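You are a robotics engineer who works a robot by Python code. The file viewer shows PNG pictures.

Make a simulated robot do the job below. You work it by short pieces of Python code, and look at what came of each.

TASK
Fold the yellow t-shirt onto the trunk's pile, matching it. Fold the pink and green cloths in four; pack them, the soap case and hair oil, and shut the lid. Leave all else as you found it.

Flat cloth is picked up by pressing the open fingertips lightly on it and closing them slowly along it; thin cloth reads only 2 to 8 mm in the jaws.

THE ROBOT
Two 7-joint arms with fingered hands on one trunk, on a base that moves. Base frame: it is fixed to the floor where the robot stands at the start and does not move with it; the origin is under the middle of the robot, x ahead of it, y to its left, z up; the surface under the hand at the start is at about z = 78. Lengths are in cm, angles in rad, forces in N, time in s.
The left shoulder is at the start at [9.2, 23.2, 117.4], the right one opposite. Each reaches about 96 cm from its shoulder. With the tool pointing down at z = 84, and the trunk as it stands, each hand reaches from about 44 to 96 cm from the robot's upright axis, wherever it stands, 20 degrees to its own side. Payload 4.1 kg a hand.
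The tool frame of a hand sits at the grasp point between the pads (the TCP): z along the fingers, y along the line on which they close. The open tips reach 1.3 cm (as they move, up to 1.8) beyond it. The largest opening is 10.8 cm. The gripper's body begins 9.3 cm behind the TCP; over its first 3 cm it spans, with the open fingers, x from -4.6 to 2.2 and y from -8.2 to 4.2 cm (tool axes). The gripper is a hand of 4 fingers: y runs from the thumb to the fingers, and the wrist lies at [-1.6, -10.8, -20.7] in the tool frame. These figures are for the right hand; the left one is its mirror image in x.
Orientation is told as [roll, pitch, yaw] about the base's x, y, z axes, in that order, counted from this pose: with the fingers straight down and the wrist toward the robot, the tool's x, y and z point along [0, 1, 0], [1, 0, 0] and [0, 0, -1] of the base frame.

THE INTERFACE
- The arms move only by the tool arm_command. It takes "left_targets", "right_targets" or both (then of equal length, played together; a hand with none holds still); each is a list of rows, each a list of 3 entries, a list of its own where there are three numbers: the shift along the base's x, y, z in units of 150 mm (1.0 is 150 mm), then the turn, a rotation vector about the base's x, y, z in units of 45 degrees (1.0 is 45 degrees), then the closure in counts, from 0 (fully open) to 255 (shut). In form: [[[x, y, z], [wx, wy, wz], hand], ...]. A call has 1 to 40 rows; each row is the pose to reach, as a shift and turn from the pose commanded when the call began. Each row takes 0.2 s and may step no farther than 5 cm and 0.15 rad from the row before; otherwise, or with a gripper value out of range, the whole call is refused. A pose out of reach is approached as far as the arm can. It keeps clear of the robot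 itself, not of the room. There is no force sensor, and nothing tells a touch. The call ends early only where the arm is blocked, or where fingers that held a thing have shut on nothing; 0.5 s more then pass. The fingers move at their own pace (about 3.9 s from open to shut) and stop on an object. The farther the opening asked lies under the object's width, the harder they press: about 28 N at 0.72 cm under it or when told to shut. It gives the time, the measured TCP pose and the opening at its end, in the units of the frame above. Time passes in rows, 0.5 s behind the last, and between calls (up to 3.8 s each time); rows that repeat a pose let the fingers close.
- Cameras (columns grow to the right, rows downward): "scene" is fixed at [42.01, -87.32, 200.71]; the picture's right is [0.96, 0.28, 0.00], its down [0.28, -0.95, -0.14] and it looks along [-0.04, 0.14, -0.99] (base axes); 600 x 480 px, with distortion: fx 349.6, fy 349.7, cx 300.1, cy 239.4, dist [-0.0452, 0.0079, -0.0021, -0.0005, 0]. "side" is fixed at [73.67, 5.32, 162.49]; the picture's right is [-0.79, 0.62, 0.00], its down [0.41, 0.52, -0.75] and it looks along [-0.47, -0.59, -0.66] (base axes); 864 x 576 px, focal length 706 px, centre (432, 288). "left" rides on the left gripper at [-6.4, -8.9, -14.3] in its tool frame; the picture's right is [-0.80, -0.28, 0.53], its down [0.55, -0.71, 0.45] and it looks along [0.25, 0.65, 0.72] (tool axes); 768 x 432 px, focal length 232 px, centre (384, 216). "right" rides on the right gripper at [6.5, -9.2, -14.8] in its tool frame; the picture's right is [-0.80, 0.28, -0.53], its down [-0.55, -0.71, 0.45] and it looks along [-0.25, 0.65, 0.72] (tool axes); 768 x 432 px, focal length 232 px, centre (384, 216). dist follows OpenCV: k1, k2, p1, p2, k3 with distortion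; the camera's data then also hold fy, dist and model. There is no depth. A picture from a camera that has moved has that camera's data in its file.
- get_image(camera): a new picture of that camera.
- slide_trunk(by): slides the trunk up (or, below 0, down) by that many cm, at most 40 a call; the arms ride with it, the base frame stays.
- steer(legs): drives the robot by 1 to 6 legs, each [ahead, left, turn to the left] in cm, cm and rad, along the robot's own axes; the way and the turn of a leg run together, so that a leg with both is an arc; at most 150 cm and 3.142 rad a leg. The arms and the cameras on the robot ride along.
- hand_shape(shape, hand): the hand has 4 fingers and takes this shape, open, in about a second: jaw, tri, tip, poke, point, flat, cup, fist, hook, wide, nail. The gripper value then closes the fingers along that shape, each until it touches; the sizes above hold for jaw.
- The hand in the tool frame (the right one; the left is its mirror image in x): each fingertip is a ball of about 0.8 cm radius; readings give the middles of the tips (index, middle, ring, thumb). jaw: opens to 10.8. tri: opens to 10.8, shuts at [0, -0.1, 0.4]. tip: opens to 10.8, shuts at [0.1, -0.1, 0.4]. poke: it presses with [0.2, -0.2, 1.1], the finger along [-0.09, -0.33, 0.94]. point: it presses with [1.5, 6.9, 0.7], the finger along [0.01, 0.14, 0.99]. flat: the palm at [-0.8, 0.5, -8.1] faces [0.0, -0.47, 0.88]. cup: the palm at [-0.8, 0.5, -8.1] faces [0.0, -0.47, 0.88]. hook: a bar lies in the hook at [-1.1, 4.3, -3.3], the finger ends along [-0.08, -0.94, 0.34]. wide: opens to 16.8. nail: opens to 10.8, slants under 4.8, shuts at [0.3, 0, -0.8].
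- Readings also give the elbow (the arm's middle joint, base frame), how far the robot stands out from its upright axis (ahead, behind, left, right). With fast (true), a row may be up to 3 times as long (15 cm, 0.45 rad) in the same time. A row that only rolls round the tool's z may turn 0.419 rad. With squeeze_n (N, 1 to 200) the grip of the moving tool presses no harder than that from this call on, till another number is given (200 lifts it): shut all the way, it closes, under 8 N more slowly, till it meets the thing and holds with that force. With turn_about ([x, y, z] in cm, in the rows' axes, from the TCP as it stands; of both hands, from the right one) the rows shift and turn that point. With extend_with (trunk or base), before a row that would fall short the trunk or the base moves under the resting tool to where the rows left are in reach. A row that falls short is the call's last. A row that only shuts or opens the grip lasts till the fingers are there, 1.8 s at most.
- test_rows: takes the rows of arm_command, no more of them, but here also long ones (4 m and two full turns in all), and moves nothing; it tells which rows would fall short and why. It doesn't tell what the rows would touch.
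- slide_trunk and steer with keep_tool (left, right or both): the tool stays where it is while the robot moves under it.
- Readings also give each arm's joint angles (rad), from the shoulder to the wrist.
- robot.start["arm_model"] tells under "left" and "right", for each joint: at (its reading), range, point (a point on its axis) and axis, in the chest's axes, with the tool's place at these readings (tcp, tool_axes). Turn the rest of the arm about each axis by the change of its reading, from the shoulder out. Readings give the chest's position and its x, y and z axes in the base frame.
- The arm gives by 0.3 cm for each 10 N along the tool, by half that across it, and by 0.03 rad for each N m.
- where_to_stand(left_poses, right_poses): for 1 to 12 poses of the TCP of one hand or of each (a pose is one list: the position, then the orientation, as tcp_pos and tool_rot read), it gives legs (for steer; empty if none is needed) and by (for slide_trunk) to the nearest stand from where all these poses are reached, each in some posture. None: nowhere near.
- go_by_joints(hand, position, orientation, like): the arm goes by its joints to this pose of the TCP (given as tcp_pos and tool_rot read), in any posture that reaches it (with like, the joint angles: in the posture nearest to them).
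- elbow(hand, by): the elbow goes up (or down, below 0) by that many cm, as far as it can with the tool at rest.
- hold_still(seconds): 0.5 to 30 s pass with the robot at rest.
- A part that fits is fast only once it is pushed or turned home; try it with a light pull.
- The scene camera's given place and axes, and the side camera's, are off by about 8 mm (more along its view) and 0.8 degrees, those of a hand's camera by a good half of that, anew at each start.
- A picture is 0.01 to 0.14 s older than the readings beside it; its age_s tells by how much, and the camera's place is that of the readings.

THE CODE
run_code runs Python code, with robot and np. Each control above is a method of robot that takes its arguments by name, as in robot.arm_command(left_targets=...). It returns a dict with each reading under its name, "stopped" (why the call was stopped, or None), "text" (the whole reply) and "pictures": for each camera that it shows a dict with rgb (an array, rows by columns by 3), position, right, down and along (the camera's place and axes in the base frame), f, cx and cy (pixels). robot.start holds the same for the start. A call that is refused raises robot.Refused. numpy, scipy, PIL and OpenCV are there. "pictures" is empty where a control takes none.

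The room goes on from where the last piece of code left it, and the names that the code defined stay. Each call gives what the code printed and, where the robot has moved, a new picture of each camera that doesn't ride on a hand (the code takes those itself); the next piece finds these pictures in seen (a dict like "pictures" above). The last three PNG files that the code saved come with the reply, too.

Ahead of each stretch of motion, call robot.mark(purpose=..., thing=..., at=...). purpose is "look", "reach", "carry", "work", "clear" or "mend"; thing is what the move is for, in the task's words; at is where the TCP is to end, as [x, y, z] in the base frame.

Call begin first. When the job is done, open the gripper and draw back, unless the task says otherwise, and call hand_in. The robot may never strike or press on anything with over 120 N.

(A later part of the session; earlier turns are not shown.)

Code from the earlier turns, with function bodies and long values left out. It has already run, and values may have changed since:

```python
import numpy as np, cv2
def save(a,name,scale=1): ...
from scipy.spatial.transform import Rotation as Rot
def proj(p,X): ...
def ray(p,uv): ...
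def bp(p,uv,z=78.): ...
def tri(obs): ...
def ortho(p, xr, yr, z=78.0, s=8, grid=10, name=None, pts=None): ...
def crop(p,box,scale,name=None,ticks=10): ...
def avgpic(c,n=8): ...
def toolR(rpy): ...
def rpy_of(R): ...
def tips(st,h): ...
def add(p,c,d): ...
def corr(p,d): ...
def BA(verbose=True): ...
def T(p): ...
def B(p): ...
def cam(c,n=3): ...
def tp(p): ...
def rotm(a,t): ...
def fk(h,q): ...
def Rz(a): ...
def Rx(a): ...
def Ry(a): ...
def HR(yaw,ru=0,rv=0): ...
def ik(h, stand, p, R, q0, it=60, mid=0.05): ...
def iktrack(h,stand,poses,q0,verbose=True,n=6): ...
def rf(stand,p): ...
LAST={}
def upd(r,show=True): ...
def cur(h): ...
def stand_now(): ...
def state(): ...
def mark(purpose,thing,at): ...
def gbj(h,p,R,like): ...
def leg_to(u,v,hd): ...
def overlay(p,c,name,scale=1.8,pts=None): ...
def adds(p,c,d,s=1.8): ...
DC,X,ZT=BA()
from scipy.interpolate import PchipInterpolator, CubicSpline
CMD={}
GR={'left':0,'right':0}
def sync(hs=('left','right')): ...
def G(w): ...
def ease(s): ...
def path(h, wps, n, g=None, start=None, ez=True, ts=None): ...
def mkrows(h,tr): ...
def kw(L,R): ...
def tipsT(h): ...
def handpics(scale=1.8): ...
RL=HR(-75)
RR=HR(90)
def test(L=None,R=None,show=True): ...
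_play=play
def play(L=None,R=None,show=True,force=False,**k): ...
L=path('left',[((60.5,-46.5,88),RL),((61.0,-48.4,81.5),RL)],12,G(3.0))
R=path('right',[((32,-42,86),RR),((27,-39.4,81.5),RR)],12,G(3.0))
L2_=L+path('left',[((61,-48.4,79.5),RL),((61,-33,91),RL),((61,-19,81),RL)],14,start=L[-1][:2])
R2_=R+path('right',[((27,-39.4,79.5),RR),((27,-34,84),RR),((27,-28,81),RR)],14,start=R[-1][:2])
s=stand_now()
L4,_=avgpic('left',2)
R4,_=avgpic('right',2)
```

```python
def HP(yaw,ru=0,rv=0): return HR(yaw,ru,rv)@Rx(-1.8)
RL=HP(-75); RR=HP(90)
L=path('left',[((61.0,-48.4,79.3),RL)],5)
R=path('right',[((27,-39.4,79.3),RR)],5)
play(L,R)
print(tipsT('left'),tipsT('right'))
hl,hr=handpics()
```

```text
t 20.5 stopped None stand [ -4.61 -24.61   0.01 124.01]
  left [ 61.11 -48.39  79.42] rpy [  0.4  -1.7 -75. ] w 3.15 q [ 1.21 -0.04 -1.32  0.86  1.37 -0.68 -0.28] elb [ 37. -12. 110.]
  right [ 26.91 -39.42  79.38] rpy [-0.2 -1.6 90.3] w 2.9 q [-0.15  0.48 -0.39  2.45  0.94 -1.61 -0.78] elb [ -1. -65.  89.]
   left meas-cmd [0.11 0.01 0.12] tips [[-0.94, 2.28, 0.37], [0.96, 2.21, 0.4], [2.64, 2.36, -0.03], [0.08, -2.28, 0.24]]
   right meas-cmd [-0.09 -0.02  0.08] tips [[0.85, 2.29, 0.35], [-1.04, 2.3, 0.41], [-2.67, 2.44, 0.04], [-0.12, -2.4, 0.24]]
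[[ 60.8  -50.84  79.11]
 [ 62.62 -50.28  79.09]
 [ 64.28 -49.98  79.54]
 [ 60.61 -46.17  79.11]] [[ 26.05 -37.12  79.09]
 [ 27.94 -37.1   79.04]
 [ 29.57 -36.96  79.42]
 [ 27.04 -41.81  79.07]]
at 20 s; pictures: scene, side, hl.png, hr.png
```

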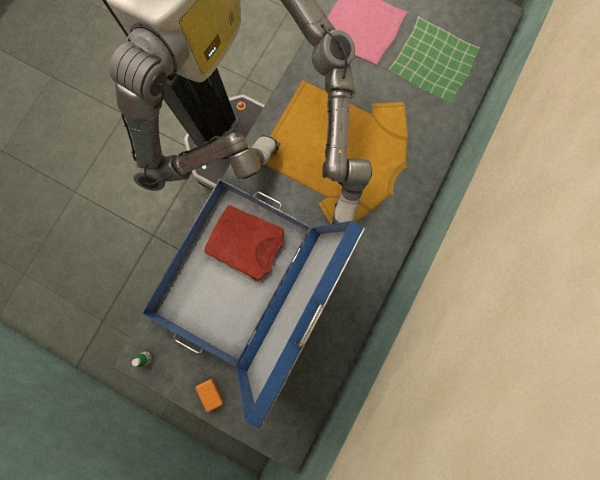

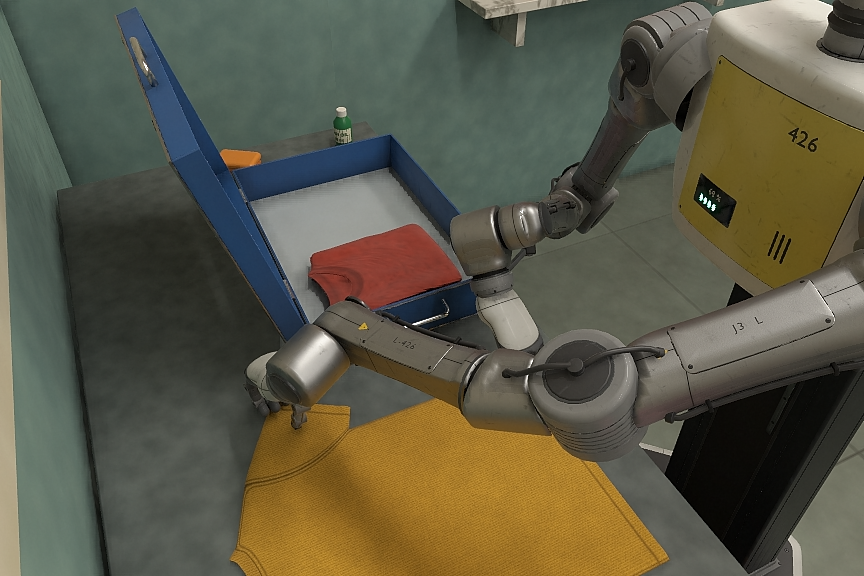

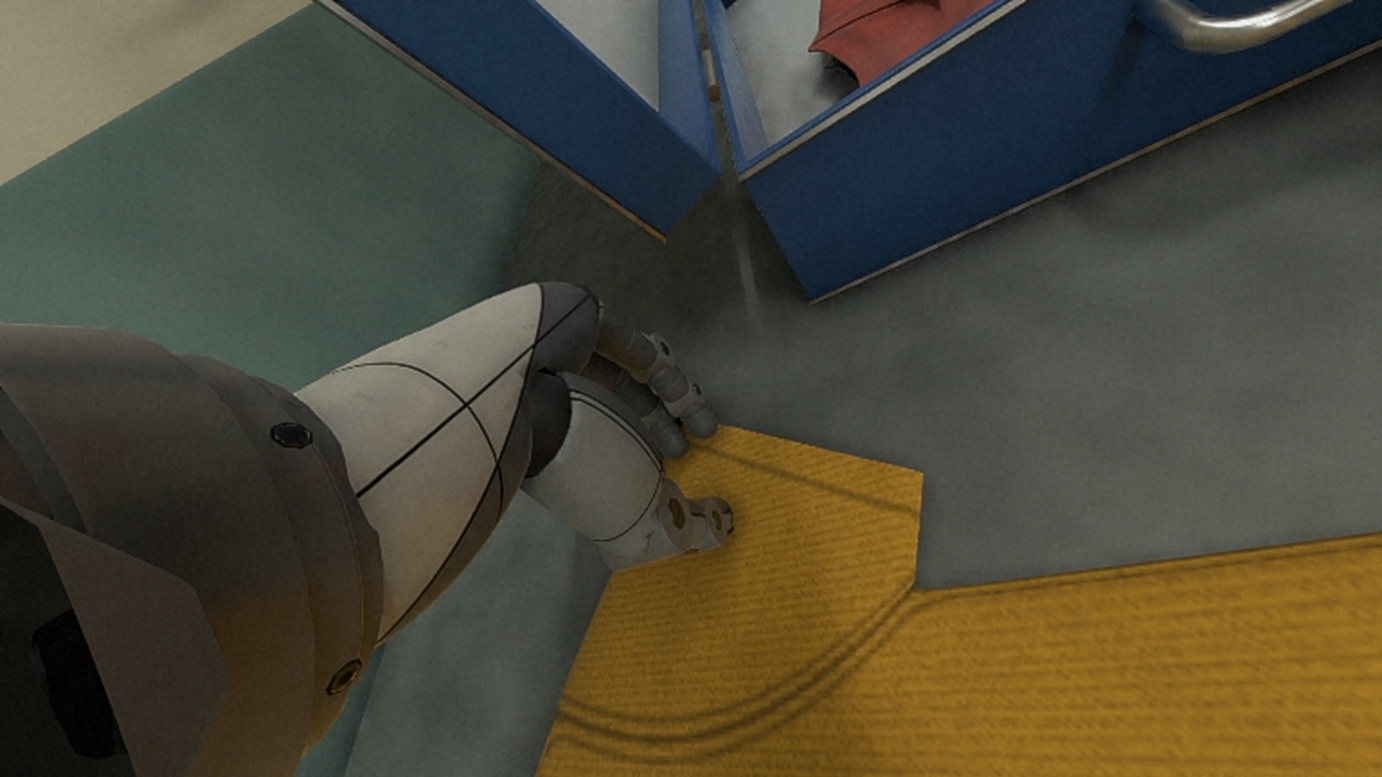

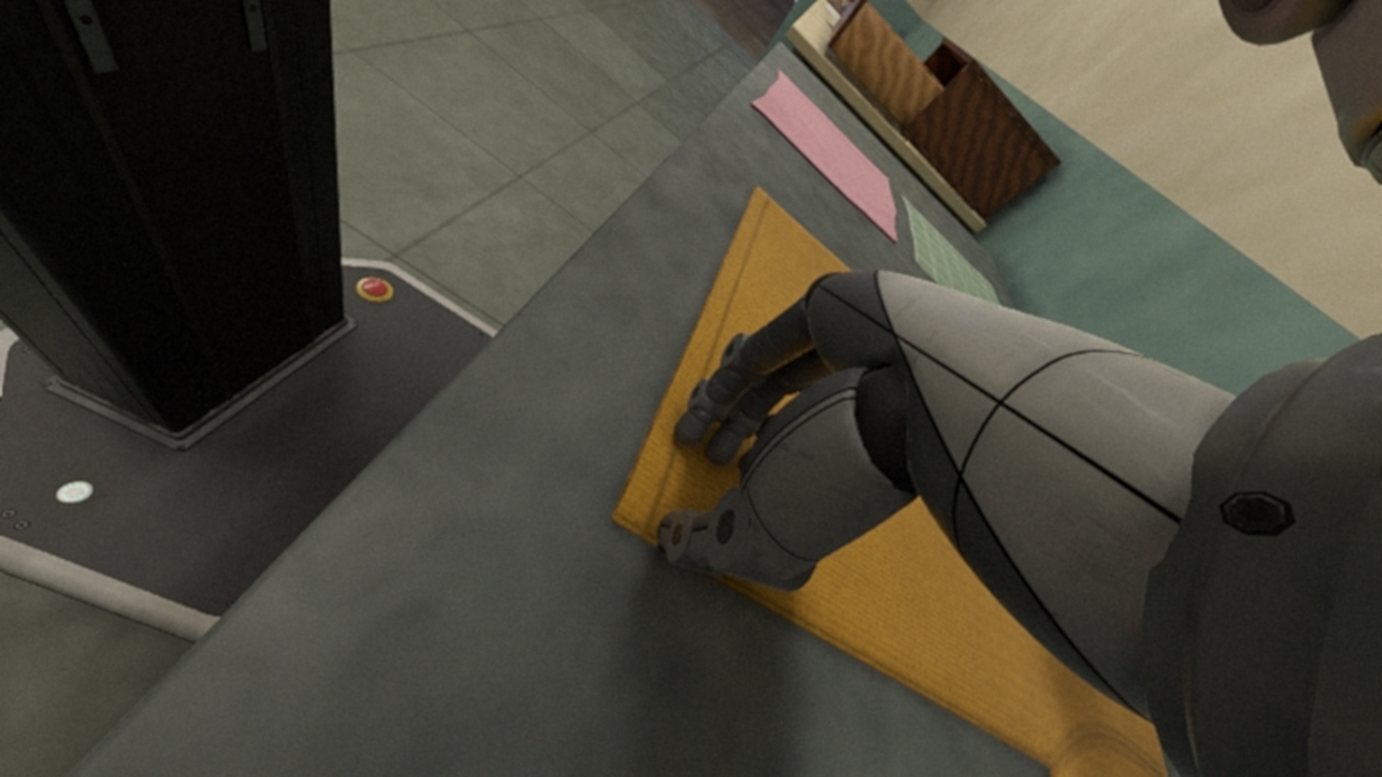

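```python
def pinch_rows(h,p,R,inner,w0,n=8,zpress=None,hold=2,frac=1.0):
    # inner=+1: the fingers (tool +y) stay in place; -1: the thumb stays; 0: both move
    y=R[:,1].copy(); y[2]=0; y/=np.linalg.norm(y); p=np.array(p,float); rows=[]
    for i in range(1,n+1):
        s=i/n; w=w0*(1-s)
        rows.append((p+inner*y*frac*min(w0-w,w0-.5)/2,R,G(w)))
    return rows+[rows[-1]]*hold
L=[(np.array((61.0,-48.4,79.15)),RL,GR['left'])]; R=[(np.array((27,-39.4,79.1)),RR,GR['right'])]
play(L,R)
mark('work','yellow t-shirt',(60.7,-47.2,79.2))
L=pinch_rows('left',L[0][0],RL,-1,3.0); R=pinch_rows('right',R[0][0],RR,+1,3.0)
play(L,R)
print(tipsT('left'),tipsT('right'))
hl,hr=handpics()
```

```text
t 21.2 stopped None stand [ -4.61 -24.61   0.01 124.1 ]
  left [ 61.12 -48.4   79.48] rpy [  0.1  -2.  -74.9] w 2.77 q [ 1.23 -0.03 -1.35  0.85  1.42 -0.65 -0.28] elb [ 37. -12. 110.]
  right [ 26.92 -39.42  79.31] rpy [-0.3 -1.5 90.3] w 3.15 q [-0.15  0.48 -0.39  2.44  0.94 -1.6  -0.78] elb [ -1. -65.  90.]
   left meas-cmd [0.12 0.   0.33] tips [[-0.83, 2.26, 0.49], [0.96, 2.21, 0.4], [2.64, 2.36, -0.03], [0.08, -2.28, 0.24]]
   right meas-cmd [-0.08 -0.02  0.21] tips [[0.85, 2.29, 0.35], [-1.04, 2.3, 0.41], [-2.67, 2.44, 0.04], [-0.12, -2.4, 0.24]]
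t 24.0 stopped None stand [ -4.6  -24.61   0.01 124.05]
  left [ 60.78 -47.26  79.45] rpy [ -0.   -2.3 -74.9] w 0.0 q [ 1.23  0.02 -1.4   0.94  1.41 -0.63 -0.22] elb [ 38. -10. 110.]
  right [ 26.89 -38.11  79.31] rpy [-0.2 -1.8 90.3] w 0.11 q [-0.14  0.46 -0.43  2.44  0.91 -1.6  -0.76] elb [ -1. -64.  89.]
   left meas-cmd [ 0.1  -0.07  0.3 ] tips [[-1.22, 0.9, 0.43], [1.13, 0.02, 0.01], [2.73, 0.14, 0.05], [-0.28, 0.33, -0.16]]
   right meas-cmd [-0.11  0.04  0.21] tips [[0.93, 0.75, 0.43], [-0.93, 0.68, 0.49], [-2.71, 0.24, 0.0], [0.37, 0.11, -0.12]]
[[ 59.84 -48.47  79.06]
 [ 61.87 -46.99  79.44]
 [ 63.45 -46.69  79.41]
 [ 60.59 -47.65  79.62]] [[ 25.95 -37.35  78.9 ]
 [ 27.81 -37.41  78.84]
 [ 29.6  -37.86  79.33]
 [ 26.52 -38.01  79.43]]
at 25 s; pictures: scene, side, hl.png, hr.png
```

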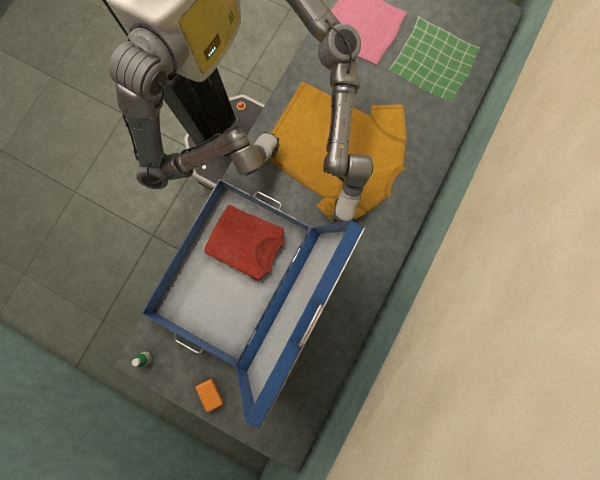

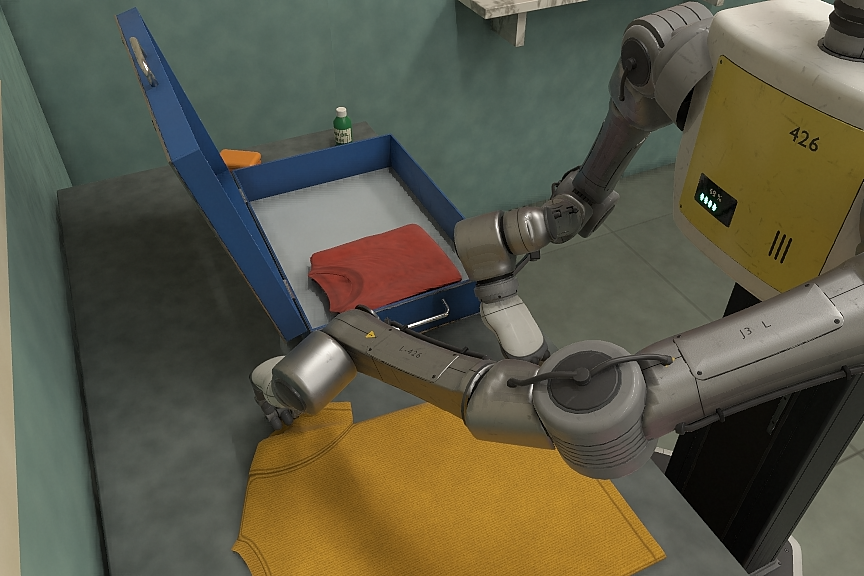

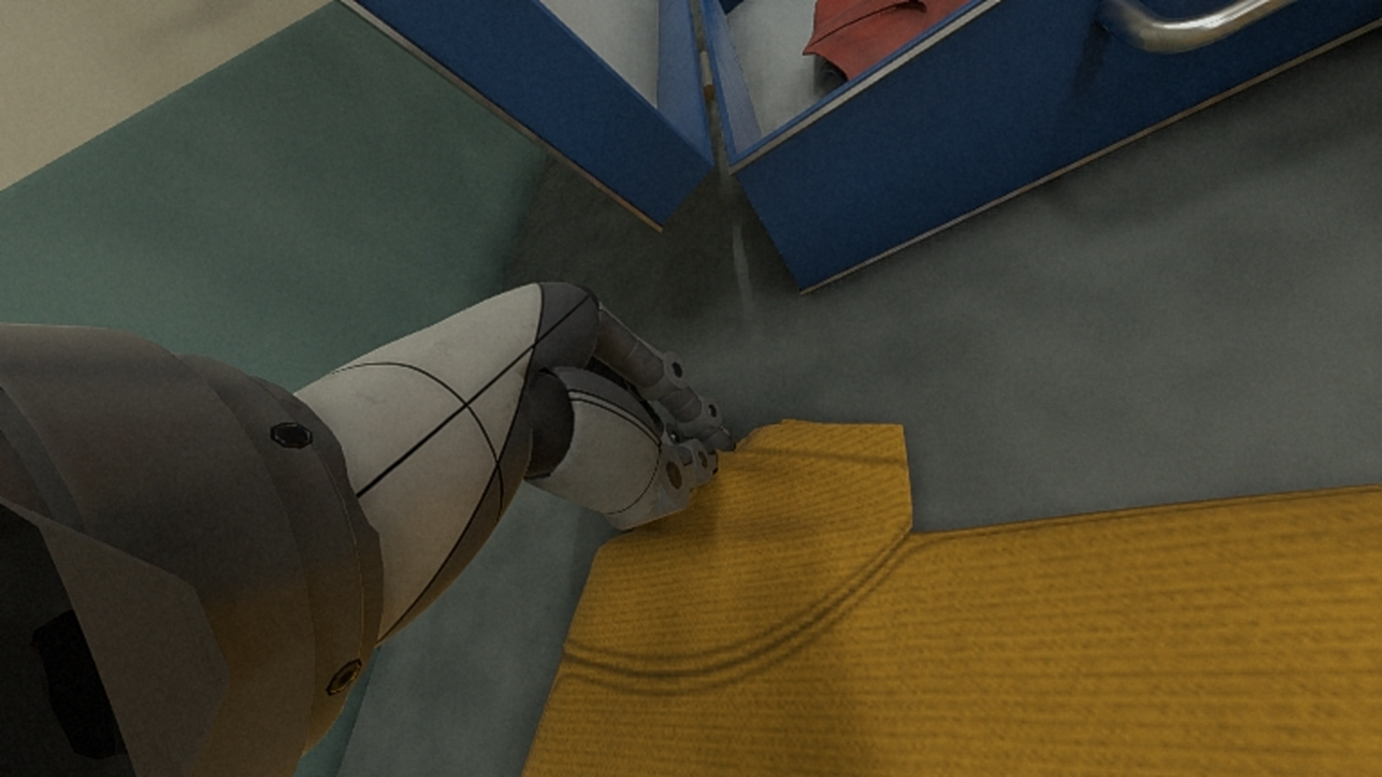

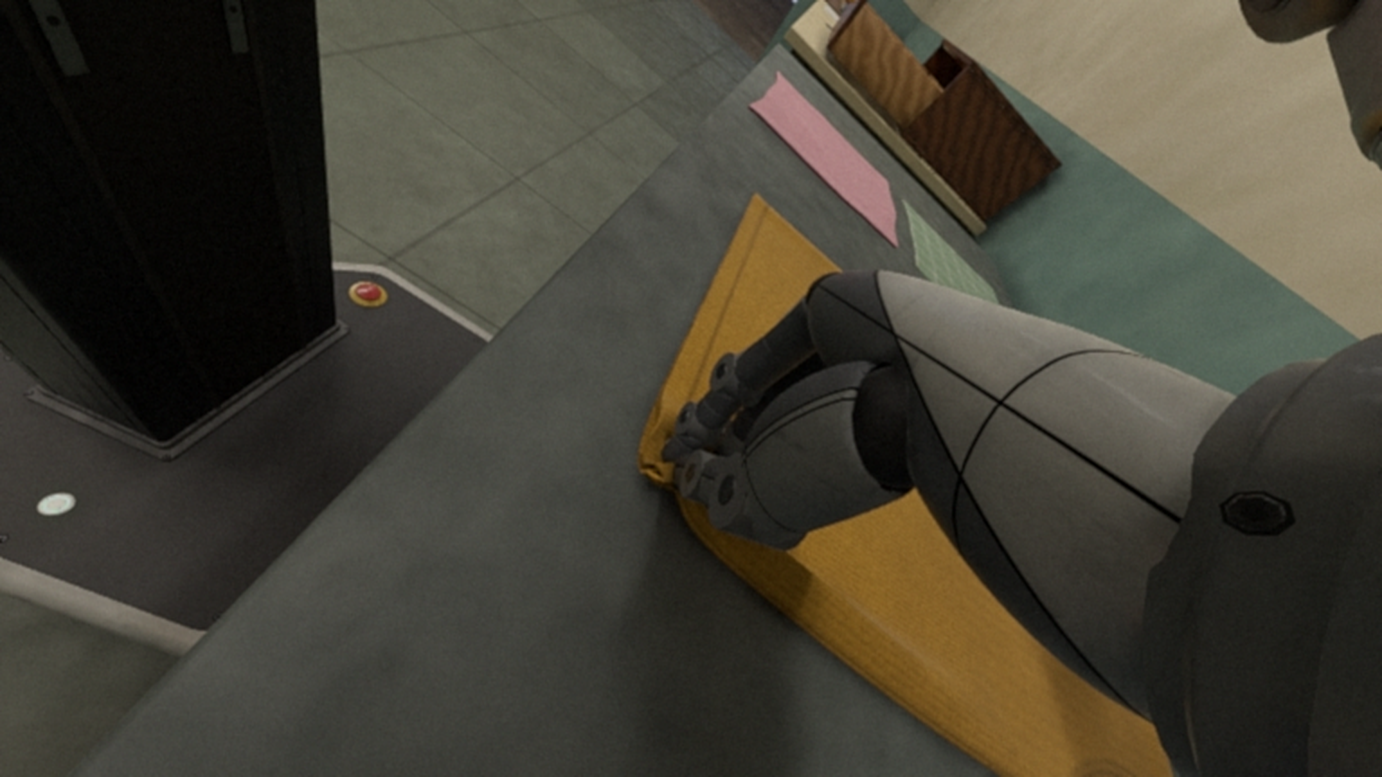

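```python
def top(xr=(15,85),yr=(-60,15),z=78.4,s=13,name='top.png',c='scene',pts=None,n=4):
    p=tp(cam(c,n)); ortho(p,xr,yr,z=z,s=s,grid=5,name=name,pts=pts); return p
SH=[T(X[k]) for k in 'ABCDEFGHIJKL']
top(pts=SH)
crop(hl,(330,180,560,400),5,'c1.png',20); crop(hr,(320,180,550,400),5,'c2.png',20)
```

```text
at 25 s; pictures: top.png, c1.png, c2.png
```

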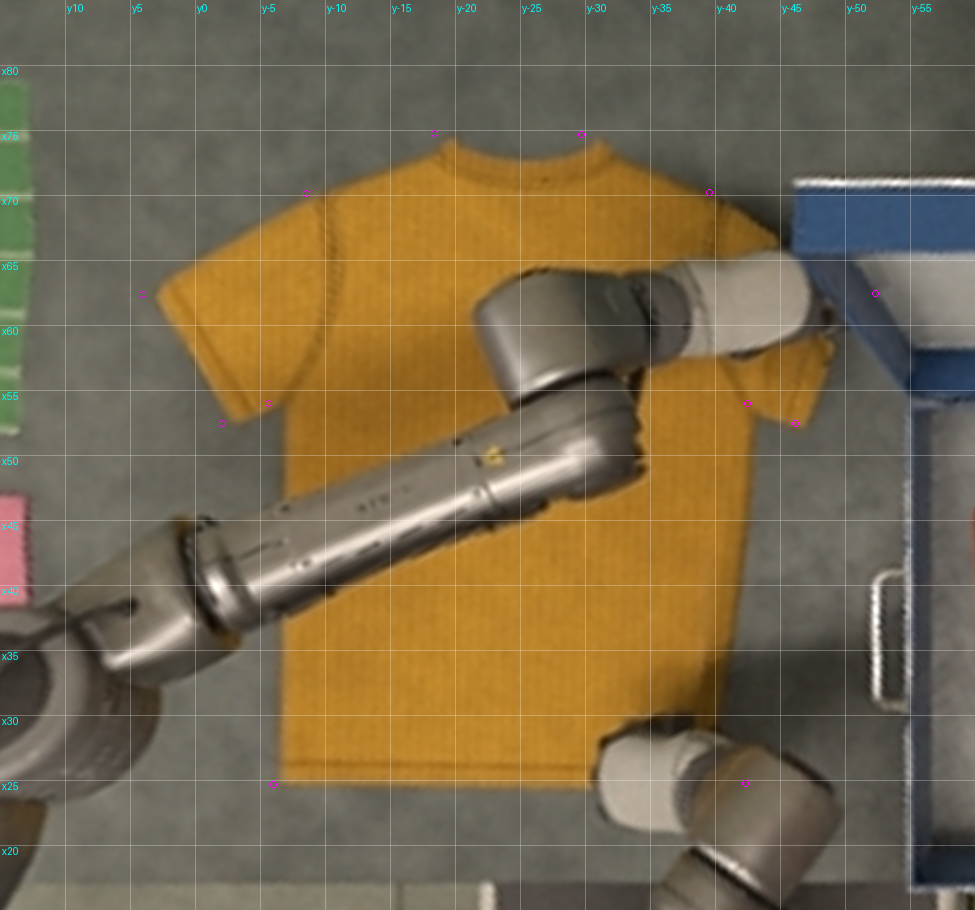

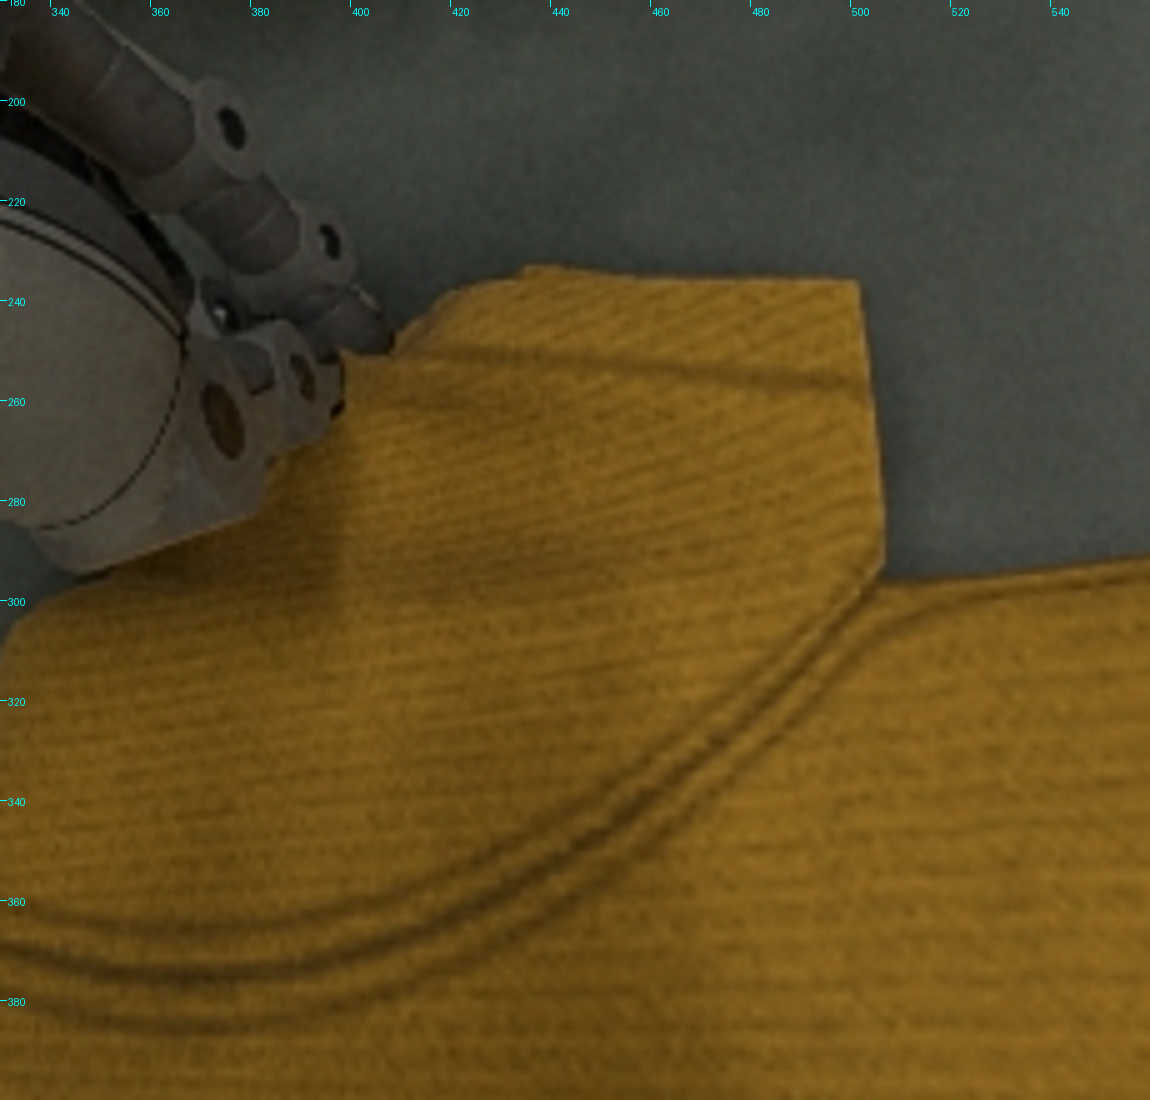

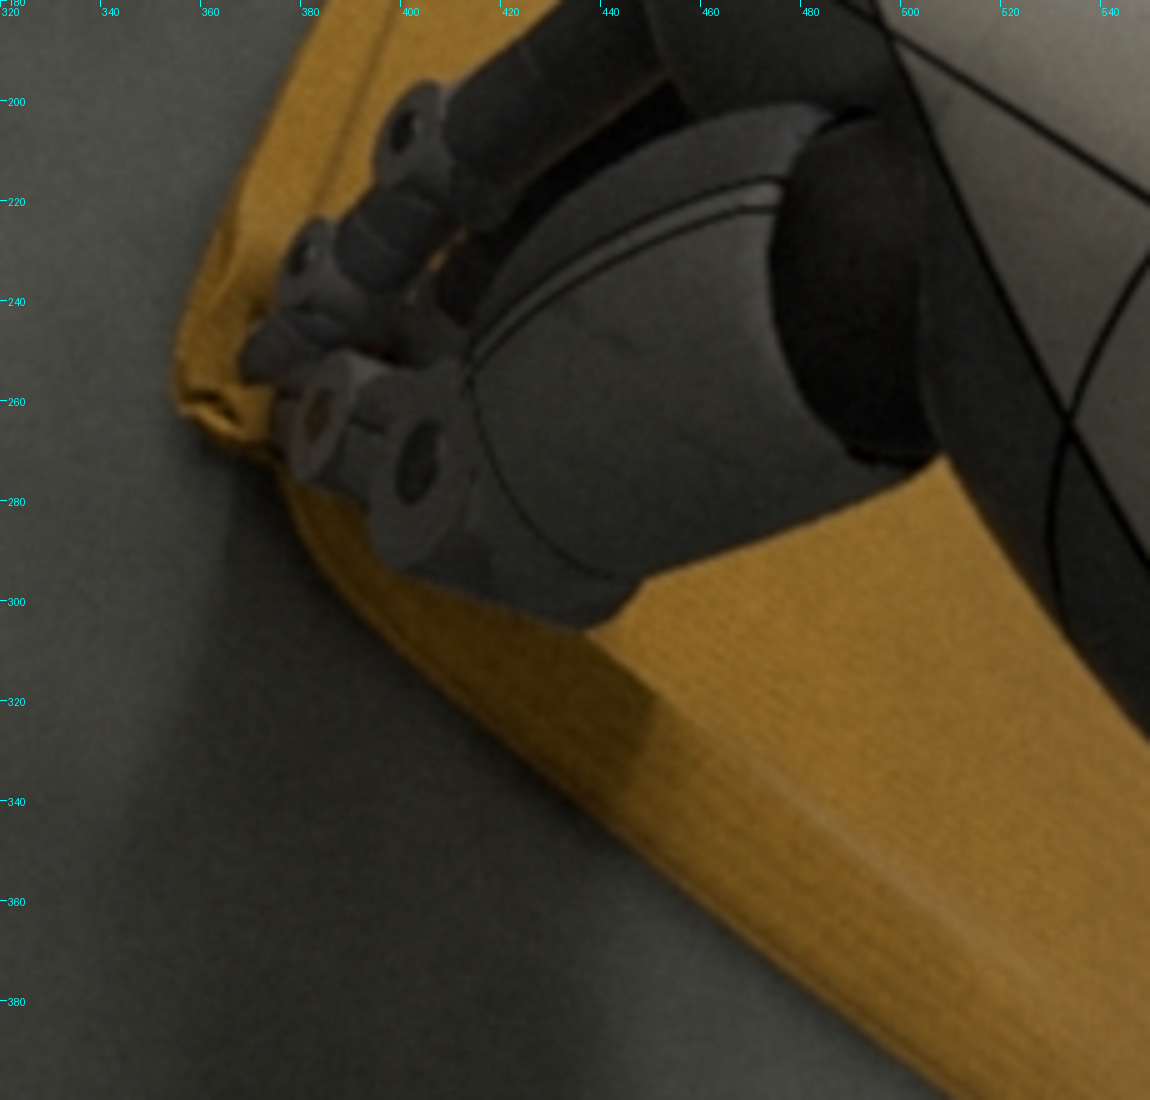

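```python
mark('work','yellow t-shirt',(61,-23,81.5))
L=path('left',[((60.8,-45.5,82.5),RL),((60.9,-41,87.5),RL),((61,-35,90),RL)],9)
R=path('right',[((27,-37.6,80.8),RR),((27,-36.3,82.4),RR),((27,-34.5,83.2),RR)],9)
play(L,R)
hl,hr=handpics(); top(pts=SH);
```

```text
t 28.0 stopped None stand [ -4.61 -24.61   0.01 124.08]
  left [ 61.05 -35.01  89.98] rpy [  0.1  -2.  -74.9] w 0.0 q [ 1.27  0.46 -1.36  1.5   1.36 -0.74 -0.02] elb [ 41.   5. 116.]
  right [ 26.9  -34.53  83.19] rpy [-0.2 -1.6 90.4] w 0.0 q [-0.1   0.27 -0.42  2.52  0.83 -1.82 -0.7 ] elb [  1. -57.  87.]
   left meas-cmd [ 0.05 -0.01 -0.02] tips [[-1.33, 1.07, 0.64], [0.95, -0.35, -0.1], [2.7, -0.03, 0.0], [-0.41, 0.59, -0.13]]
   right meas-cmd [-0.1  -0.03 -0.01] tips [[1.04, 0.77, 0.5], [-0.93, 0.68, 0.49], [-2.77, 0.12, -0.03], [0.37, 0.11, -0.12]]
at 28 s; pictures: scene, side, hl.png, hr.png, top.png
```

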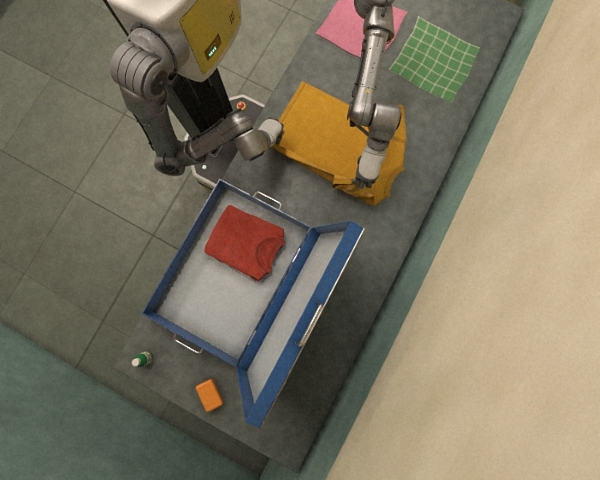

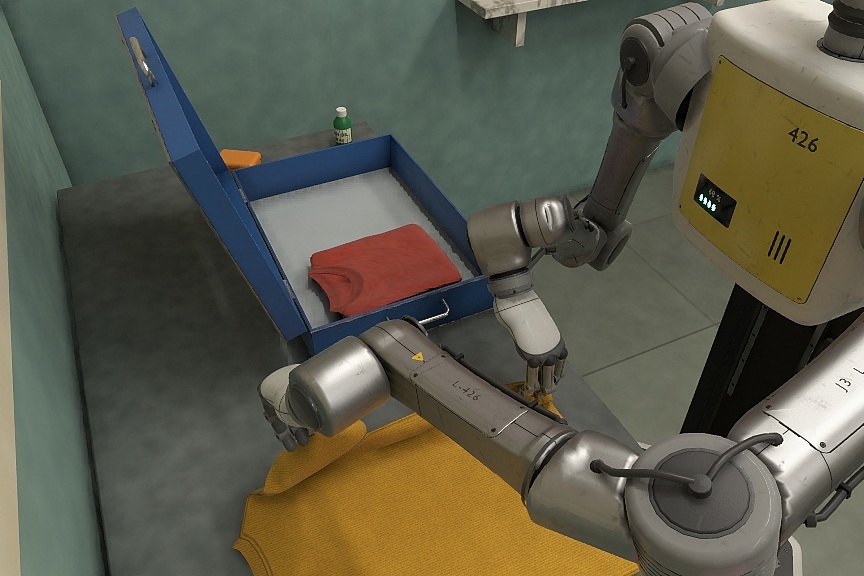

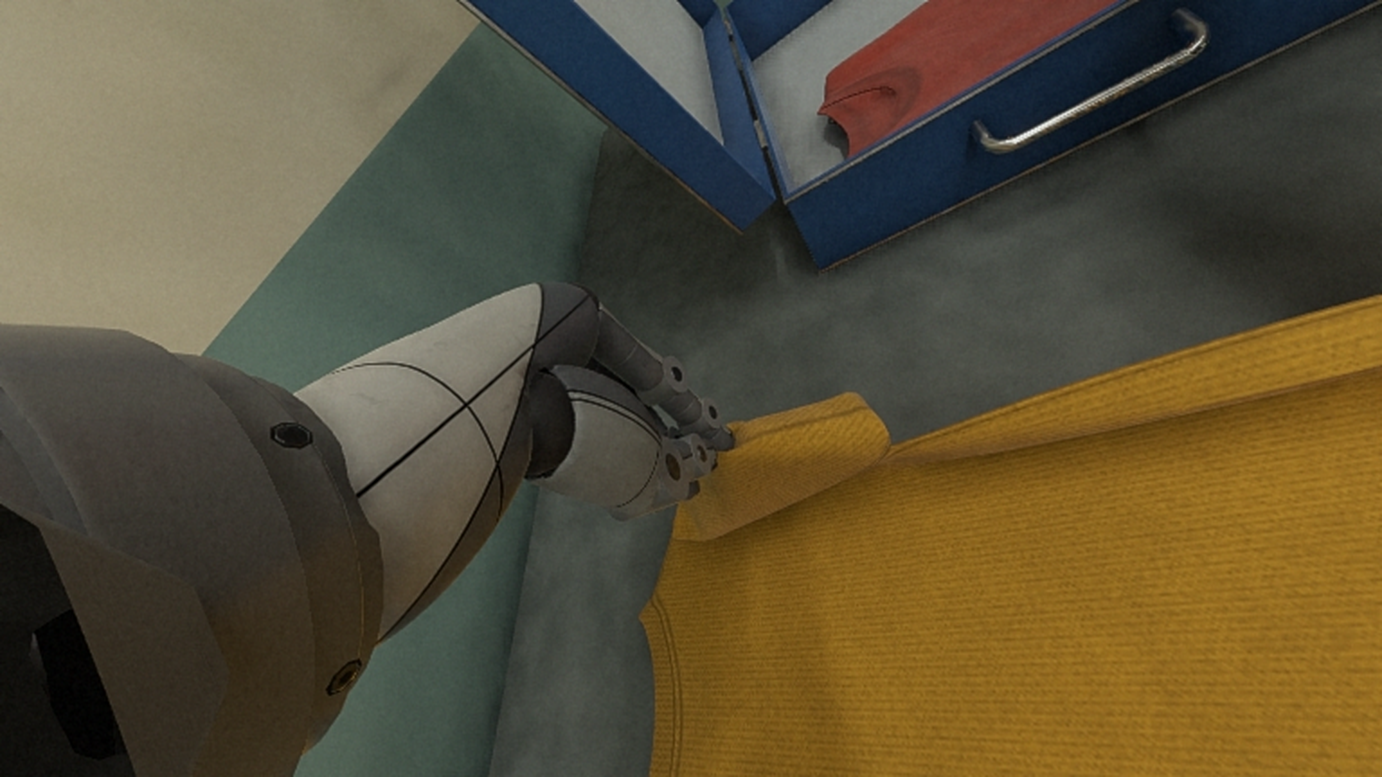

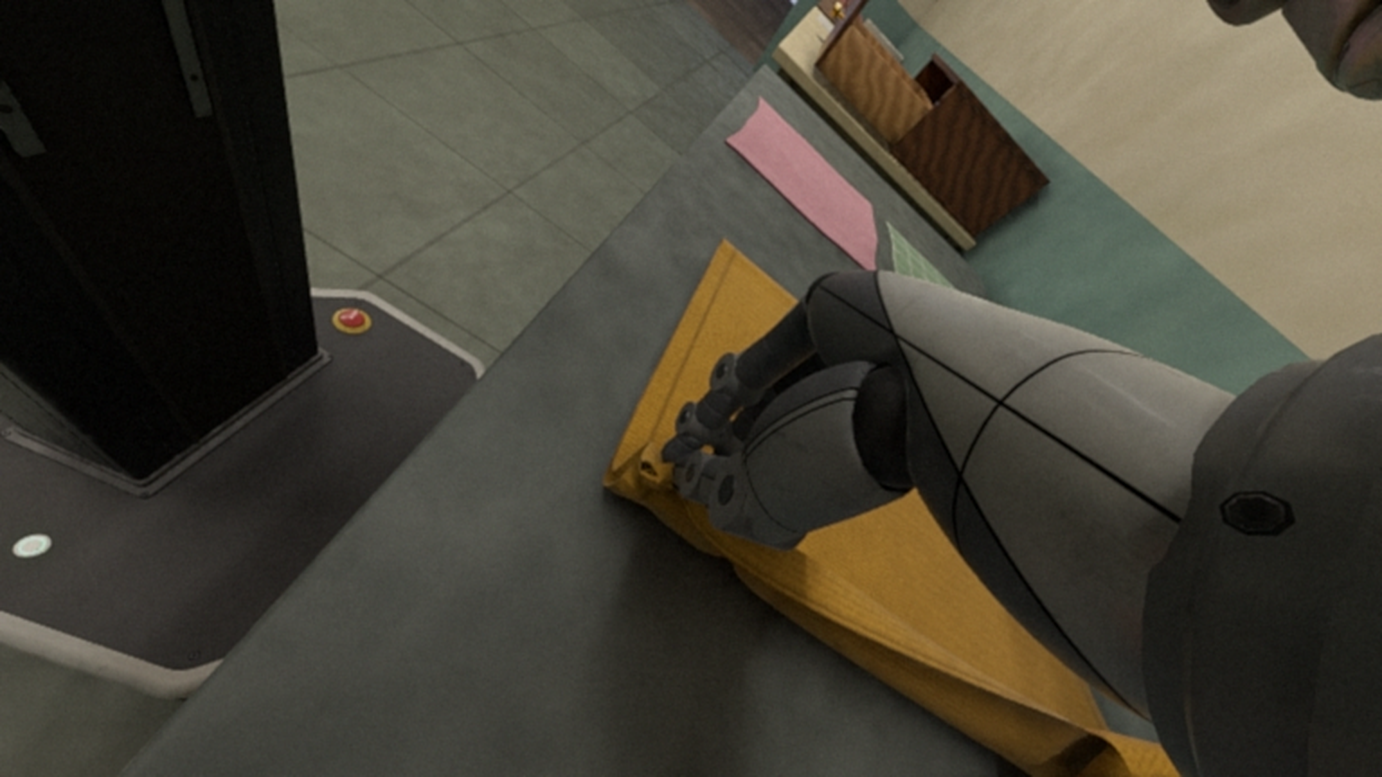

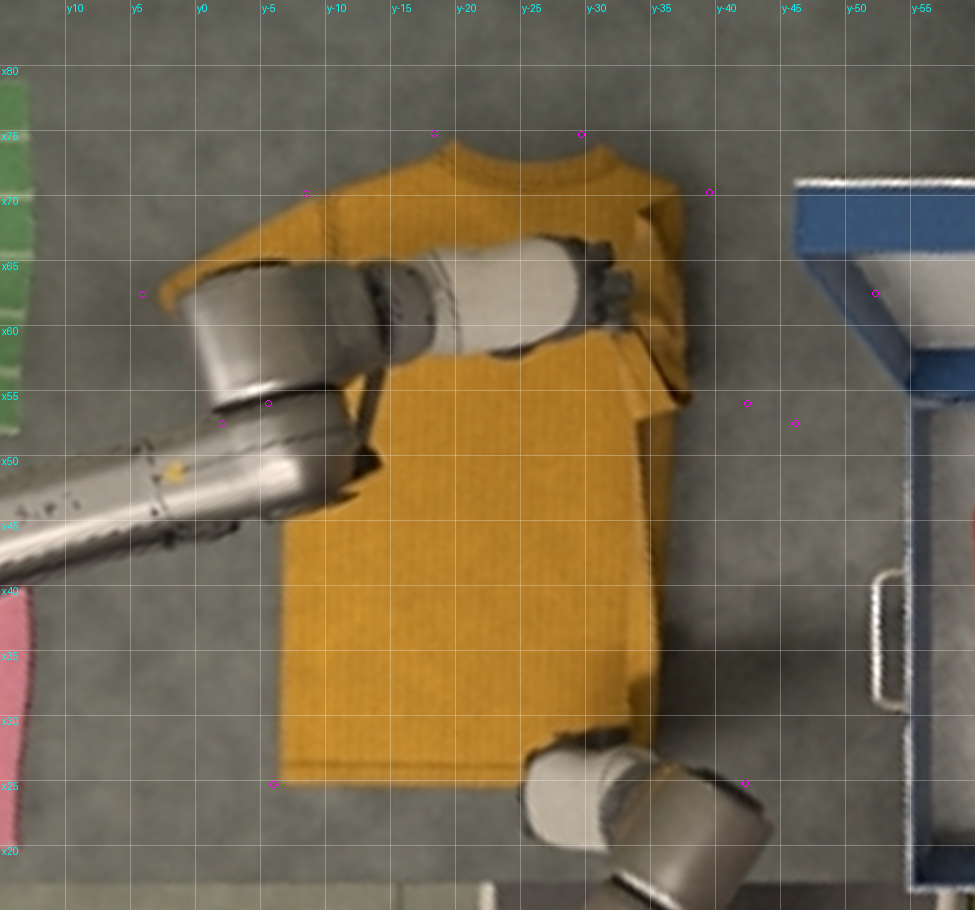

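```python
RL2=HP(-85,-20); RR2=HP(90,-30)
L=path('left',[((61,-28,88.3),HP(-80,-10)),((61,-22,83.5),RL2)],9)
R=path('right',[((27,-32,83),HP(90,-15)),((27,-30,81.8),RR2)],9)
play(L,R)
hl,hr=handpics(); top(pts=SH);
```

```text
t 30.4 stopped stopped in row 8 (right hand): the arm was blocked; the commanded pose is now the measured one stand [ -4.61 -24.61   0.01 124.07]
  left [ 61.03 -24.7   86.34] rpy [ -1.5 -17.2 -82.1] w 0.0 q [ 1.02  0.66 -1.13  1.51  1.8  -0.68 -0.74] elb [ 36.  15. 111.]
  right [ 26.89 -31.02  82.56] rpy [-0.1 20.9 89.9] w 0.0 q [ 0.21  0.35 -0.92  2.44  0.56 -1.95 -0.25] elb [ 12. -58.  88.]
   left meas-cmd [ 0.03 -2.7   2.84] tips [[-1.33, 1.07, 0.64], [0.95, -0.35, -0.1], [2.7, -0.03, 0.0], [-0.41, 0.59, -0.13]]
   right meas-cmd [-0.11 -1.02  0.76] tips [[0.97, 0.88, 0.55], [-1.0, 0.83, 0.36], [-2.69, 0.15, 0.08], [0.31, 0.17, -0.14]]
time: 30.4
left_tcp_pos: [53.98, -37.7, 86.34]
left_tool_rot: [-0.026, -0.3, -1.658]
left_width: 0.0
left_shape: jaw
left_fingertips: [[-1.33, 1.07, 0.64], [0.95, -0.35, -0.1], [2.7, -0.03, 0.0], [-0.41, 0.59, -0.13]]
left_joint angles: [1.018, 0.656, -1.133, 1.511, 1.799, -0.679, -0.742]
left_elbow: [38.5, 6.4, 110.8]
right_tcp_pos: [19.29, -36.24, 82.56]
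right_tool_rot: [-0.002, 0.365, 1.344]
right_width: 0.0
right_shape: jaw
right_fingertips: [[0.97, 0.88, 0.55], [-1.0, 0.83, 0.36], [-2.69, 0
at 31 s; pictures: scene, side, hl.png, hr.png, top.png
```

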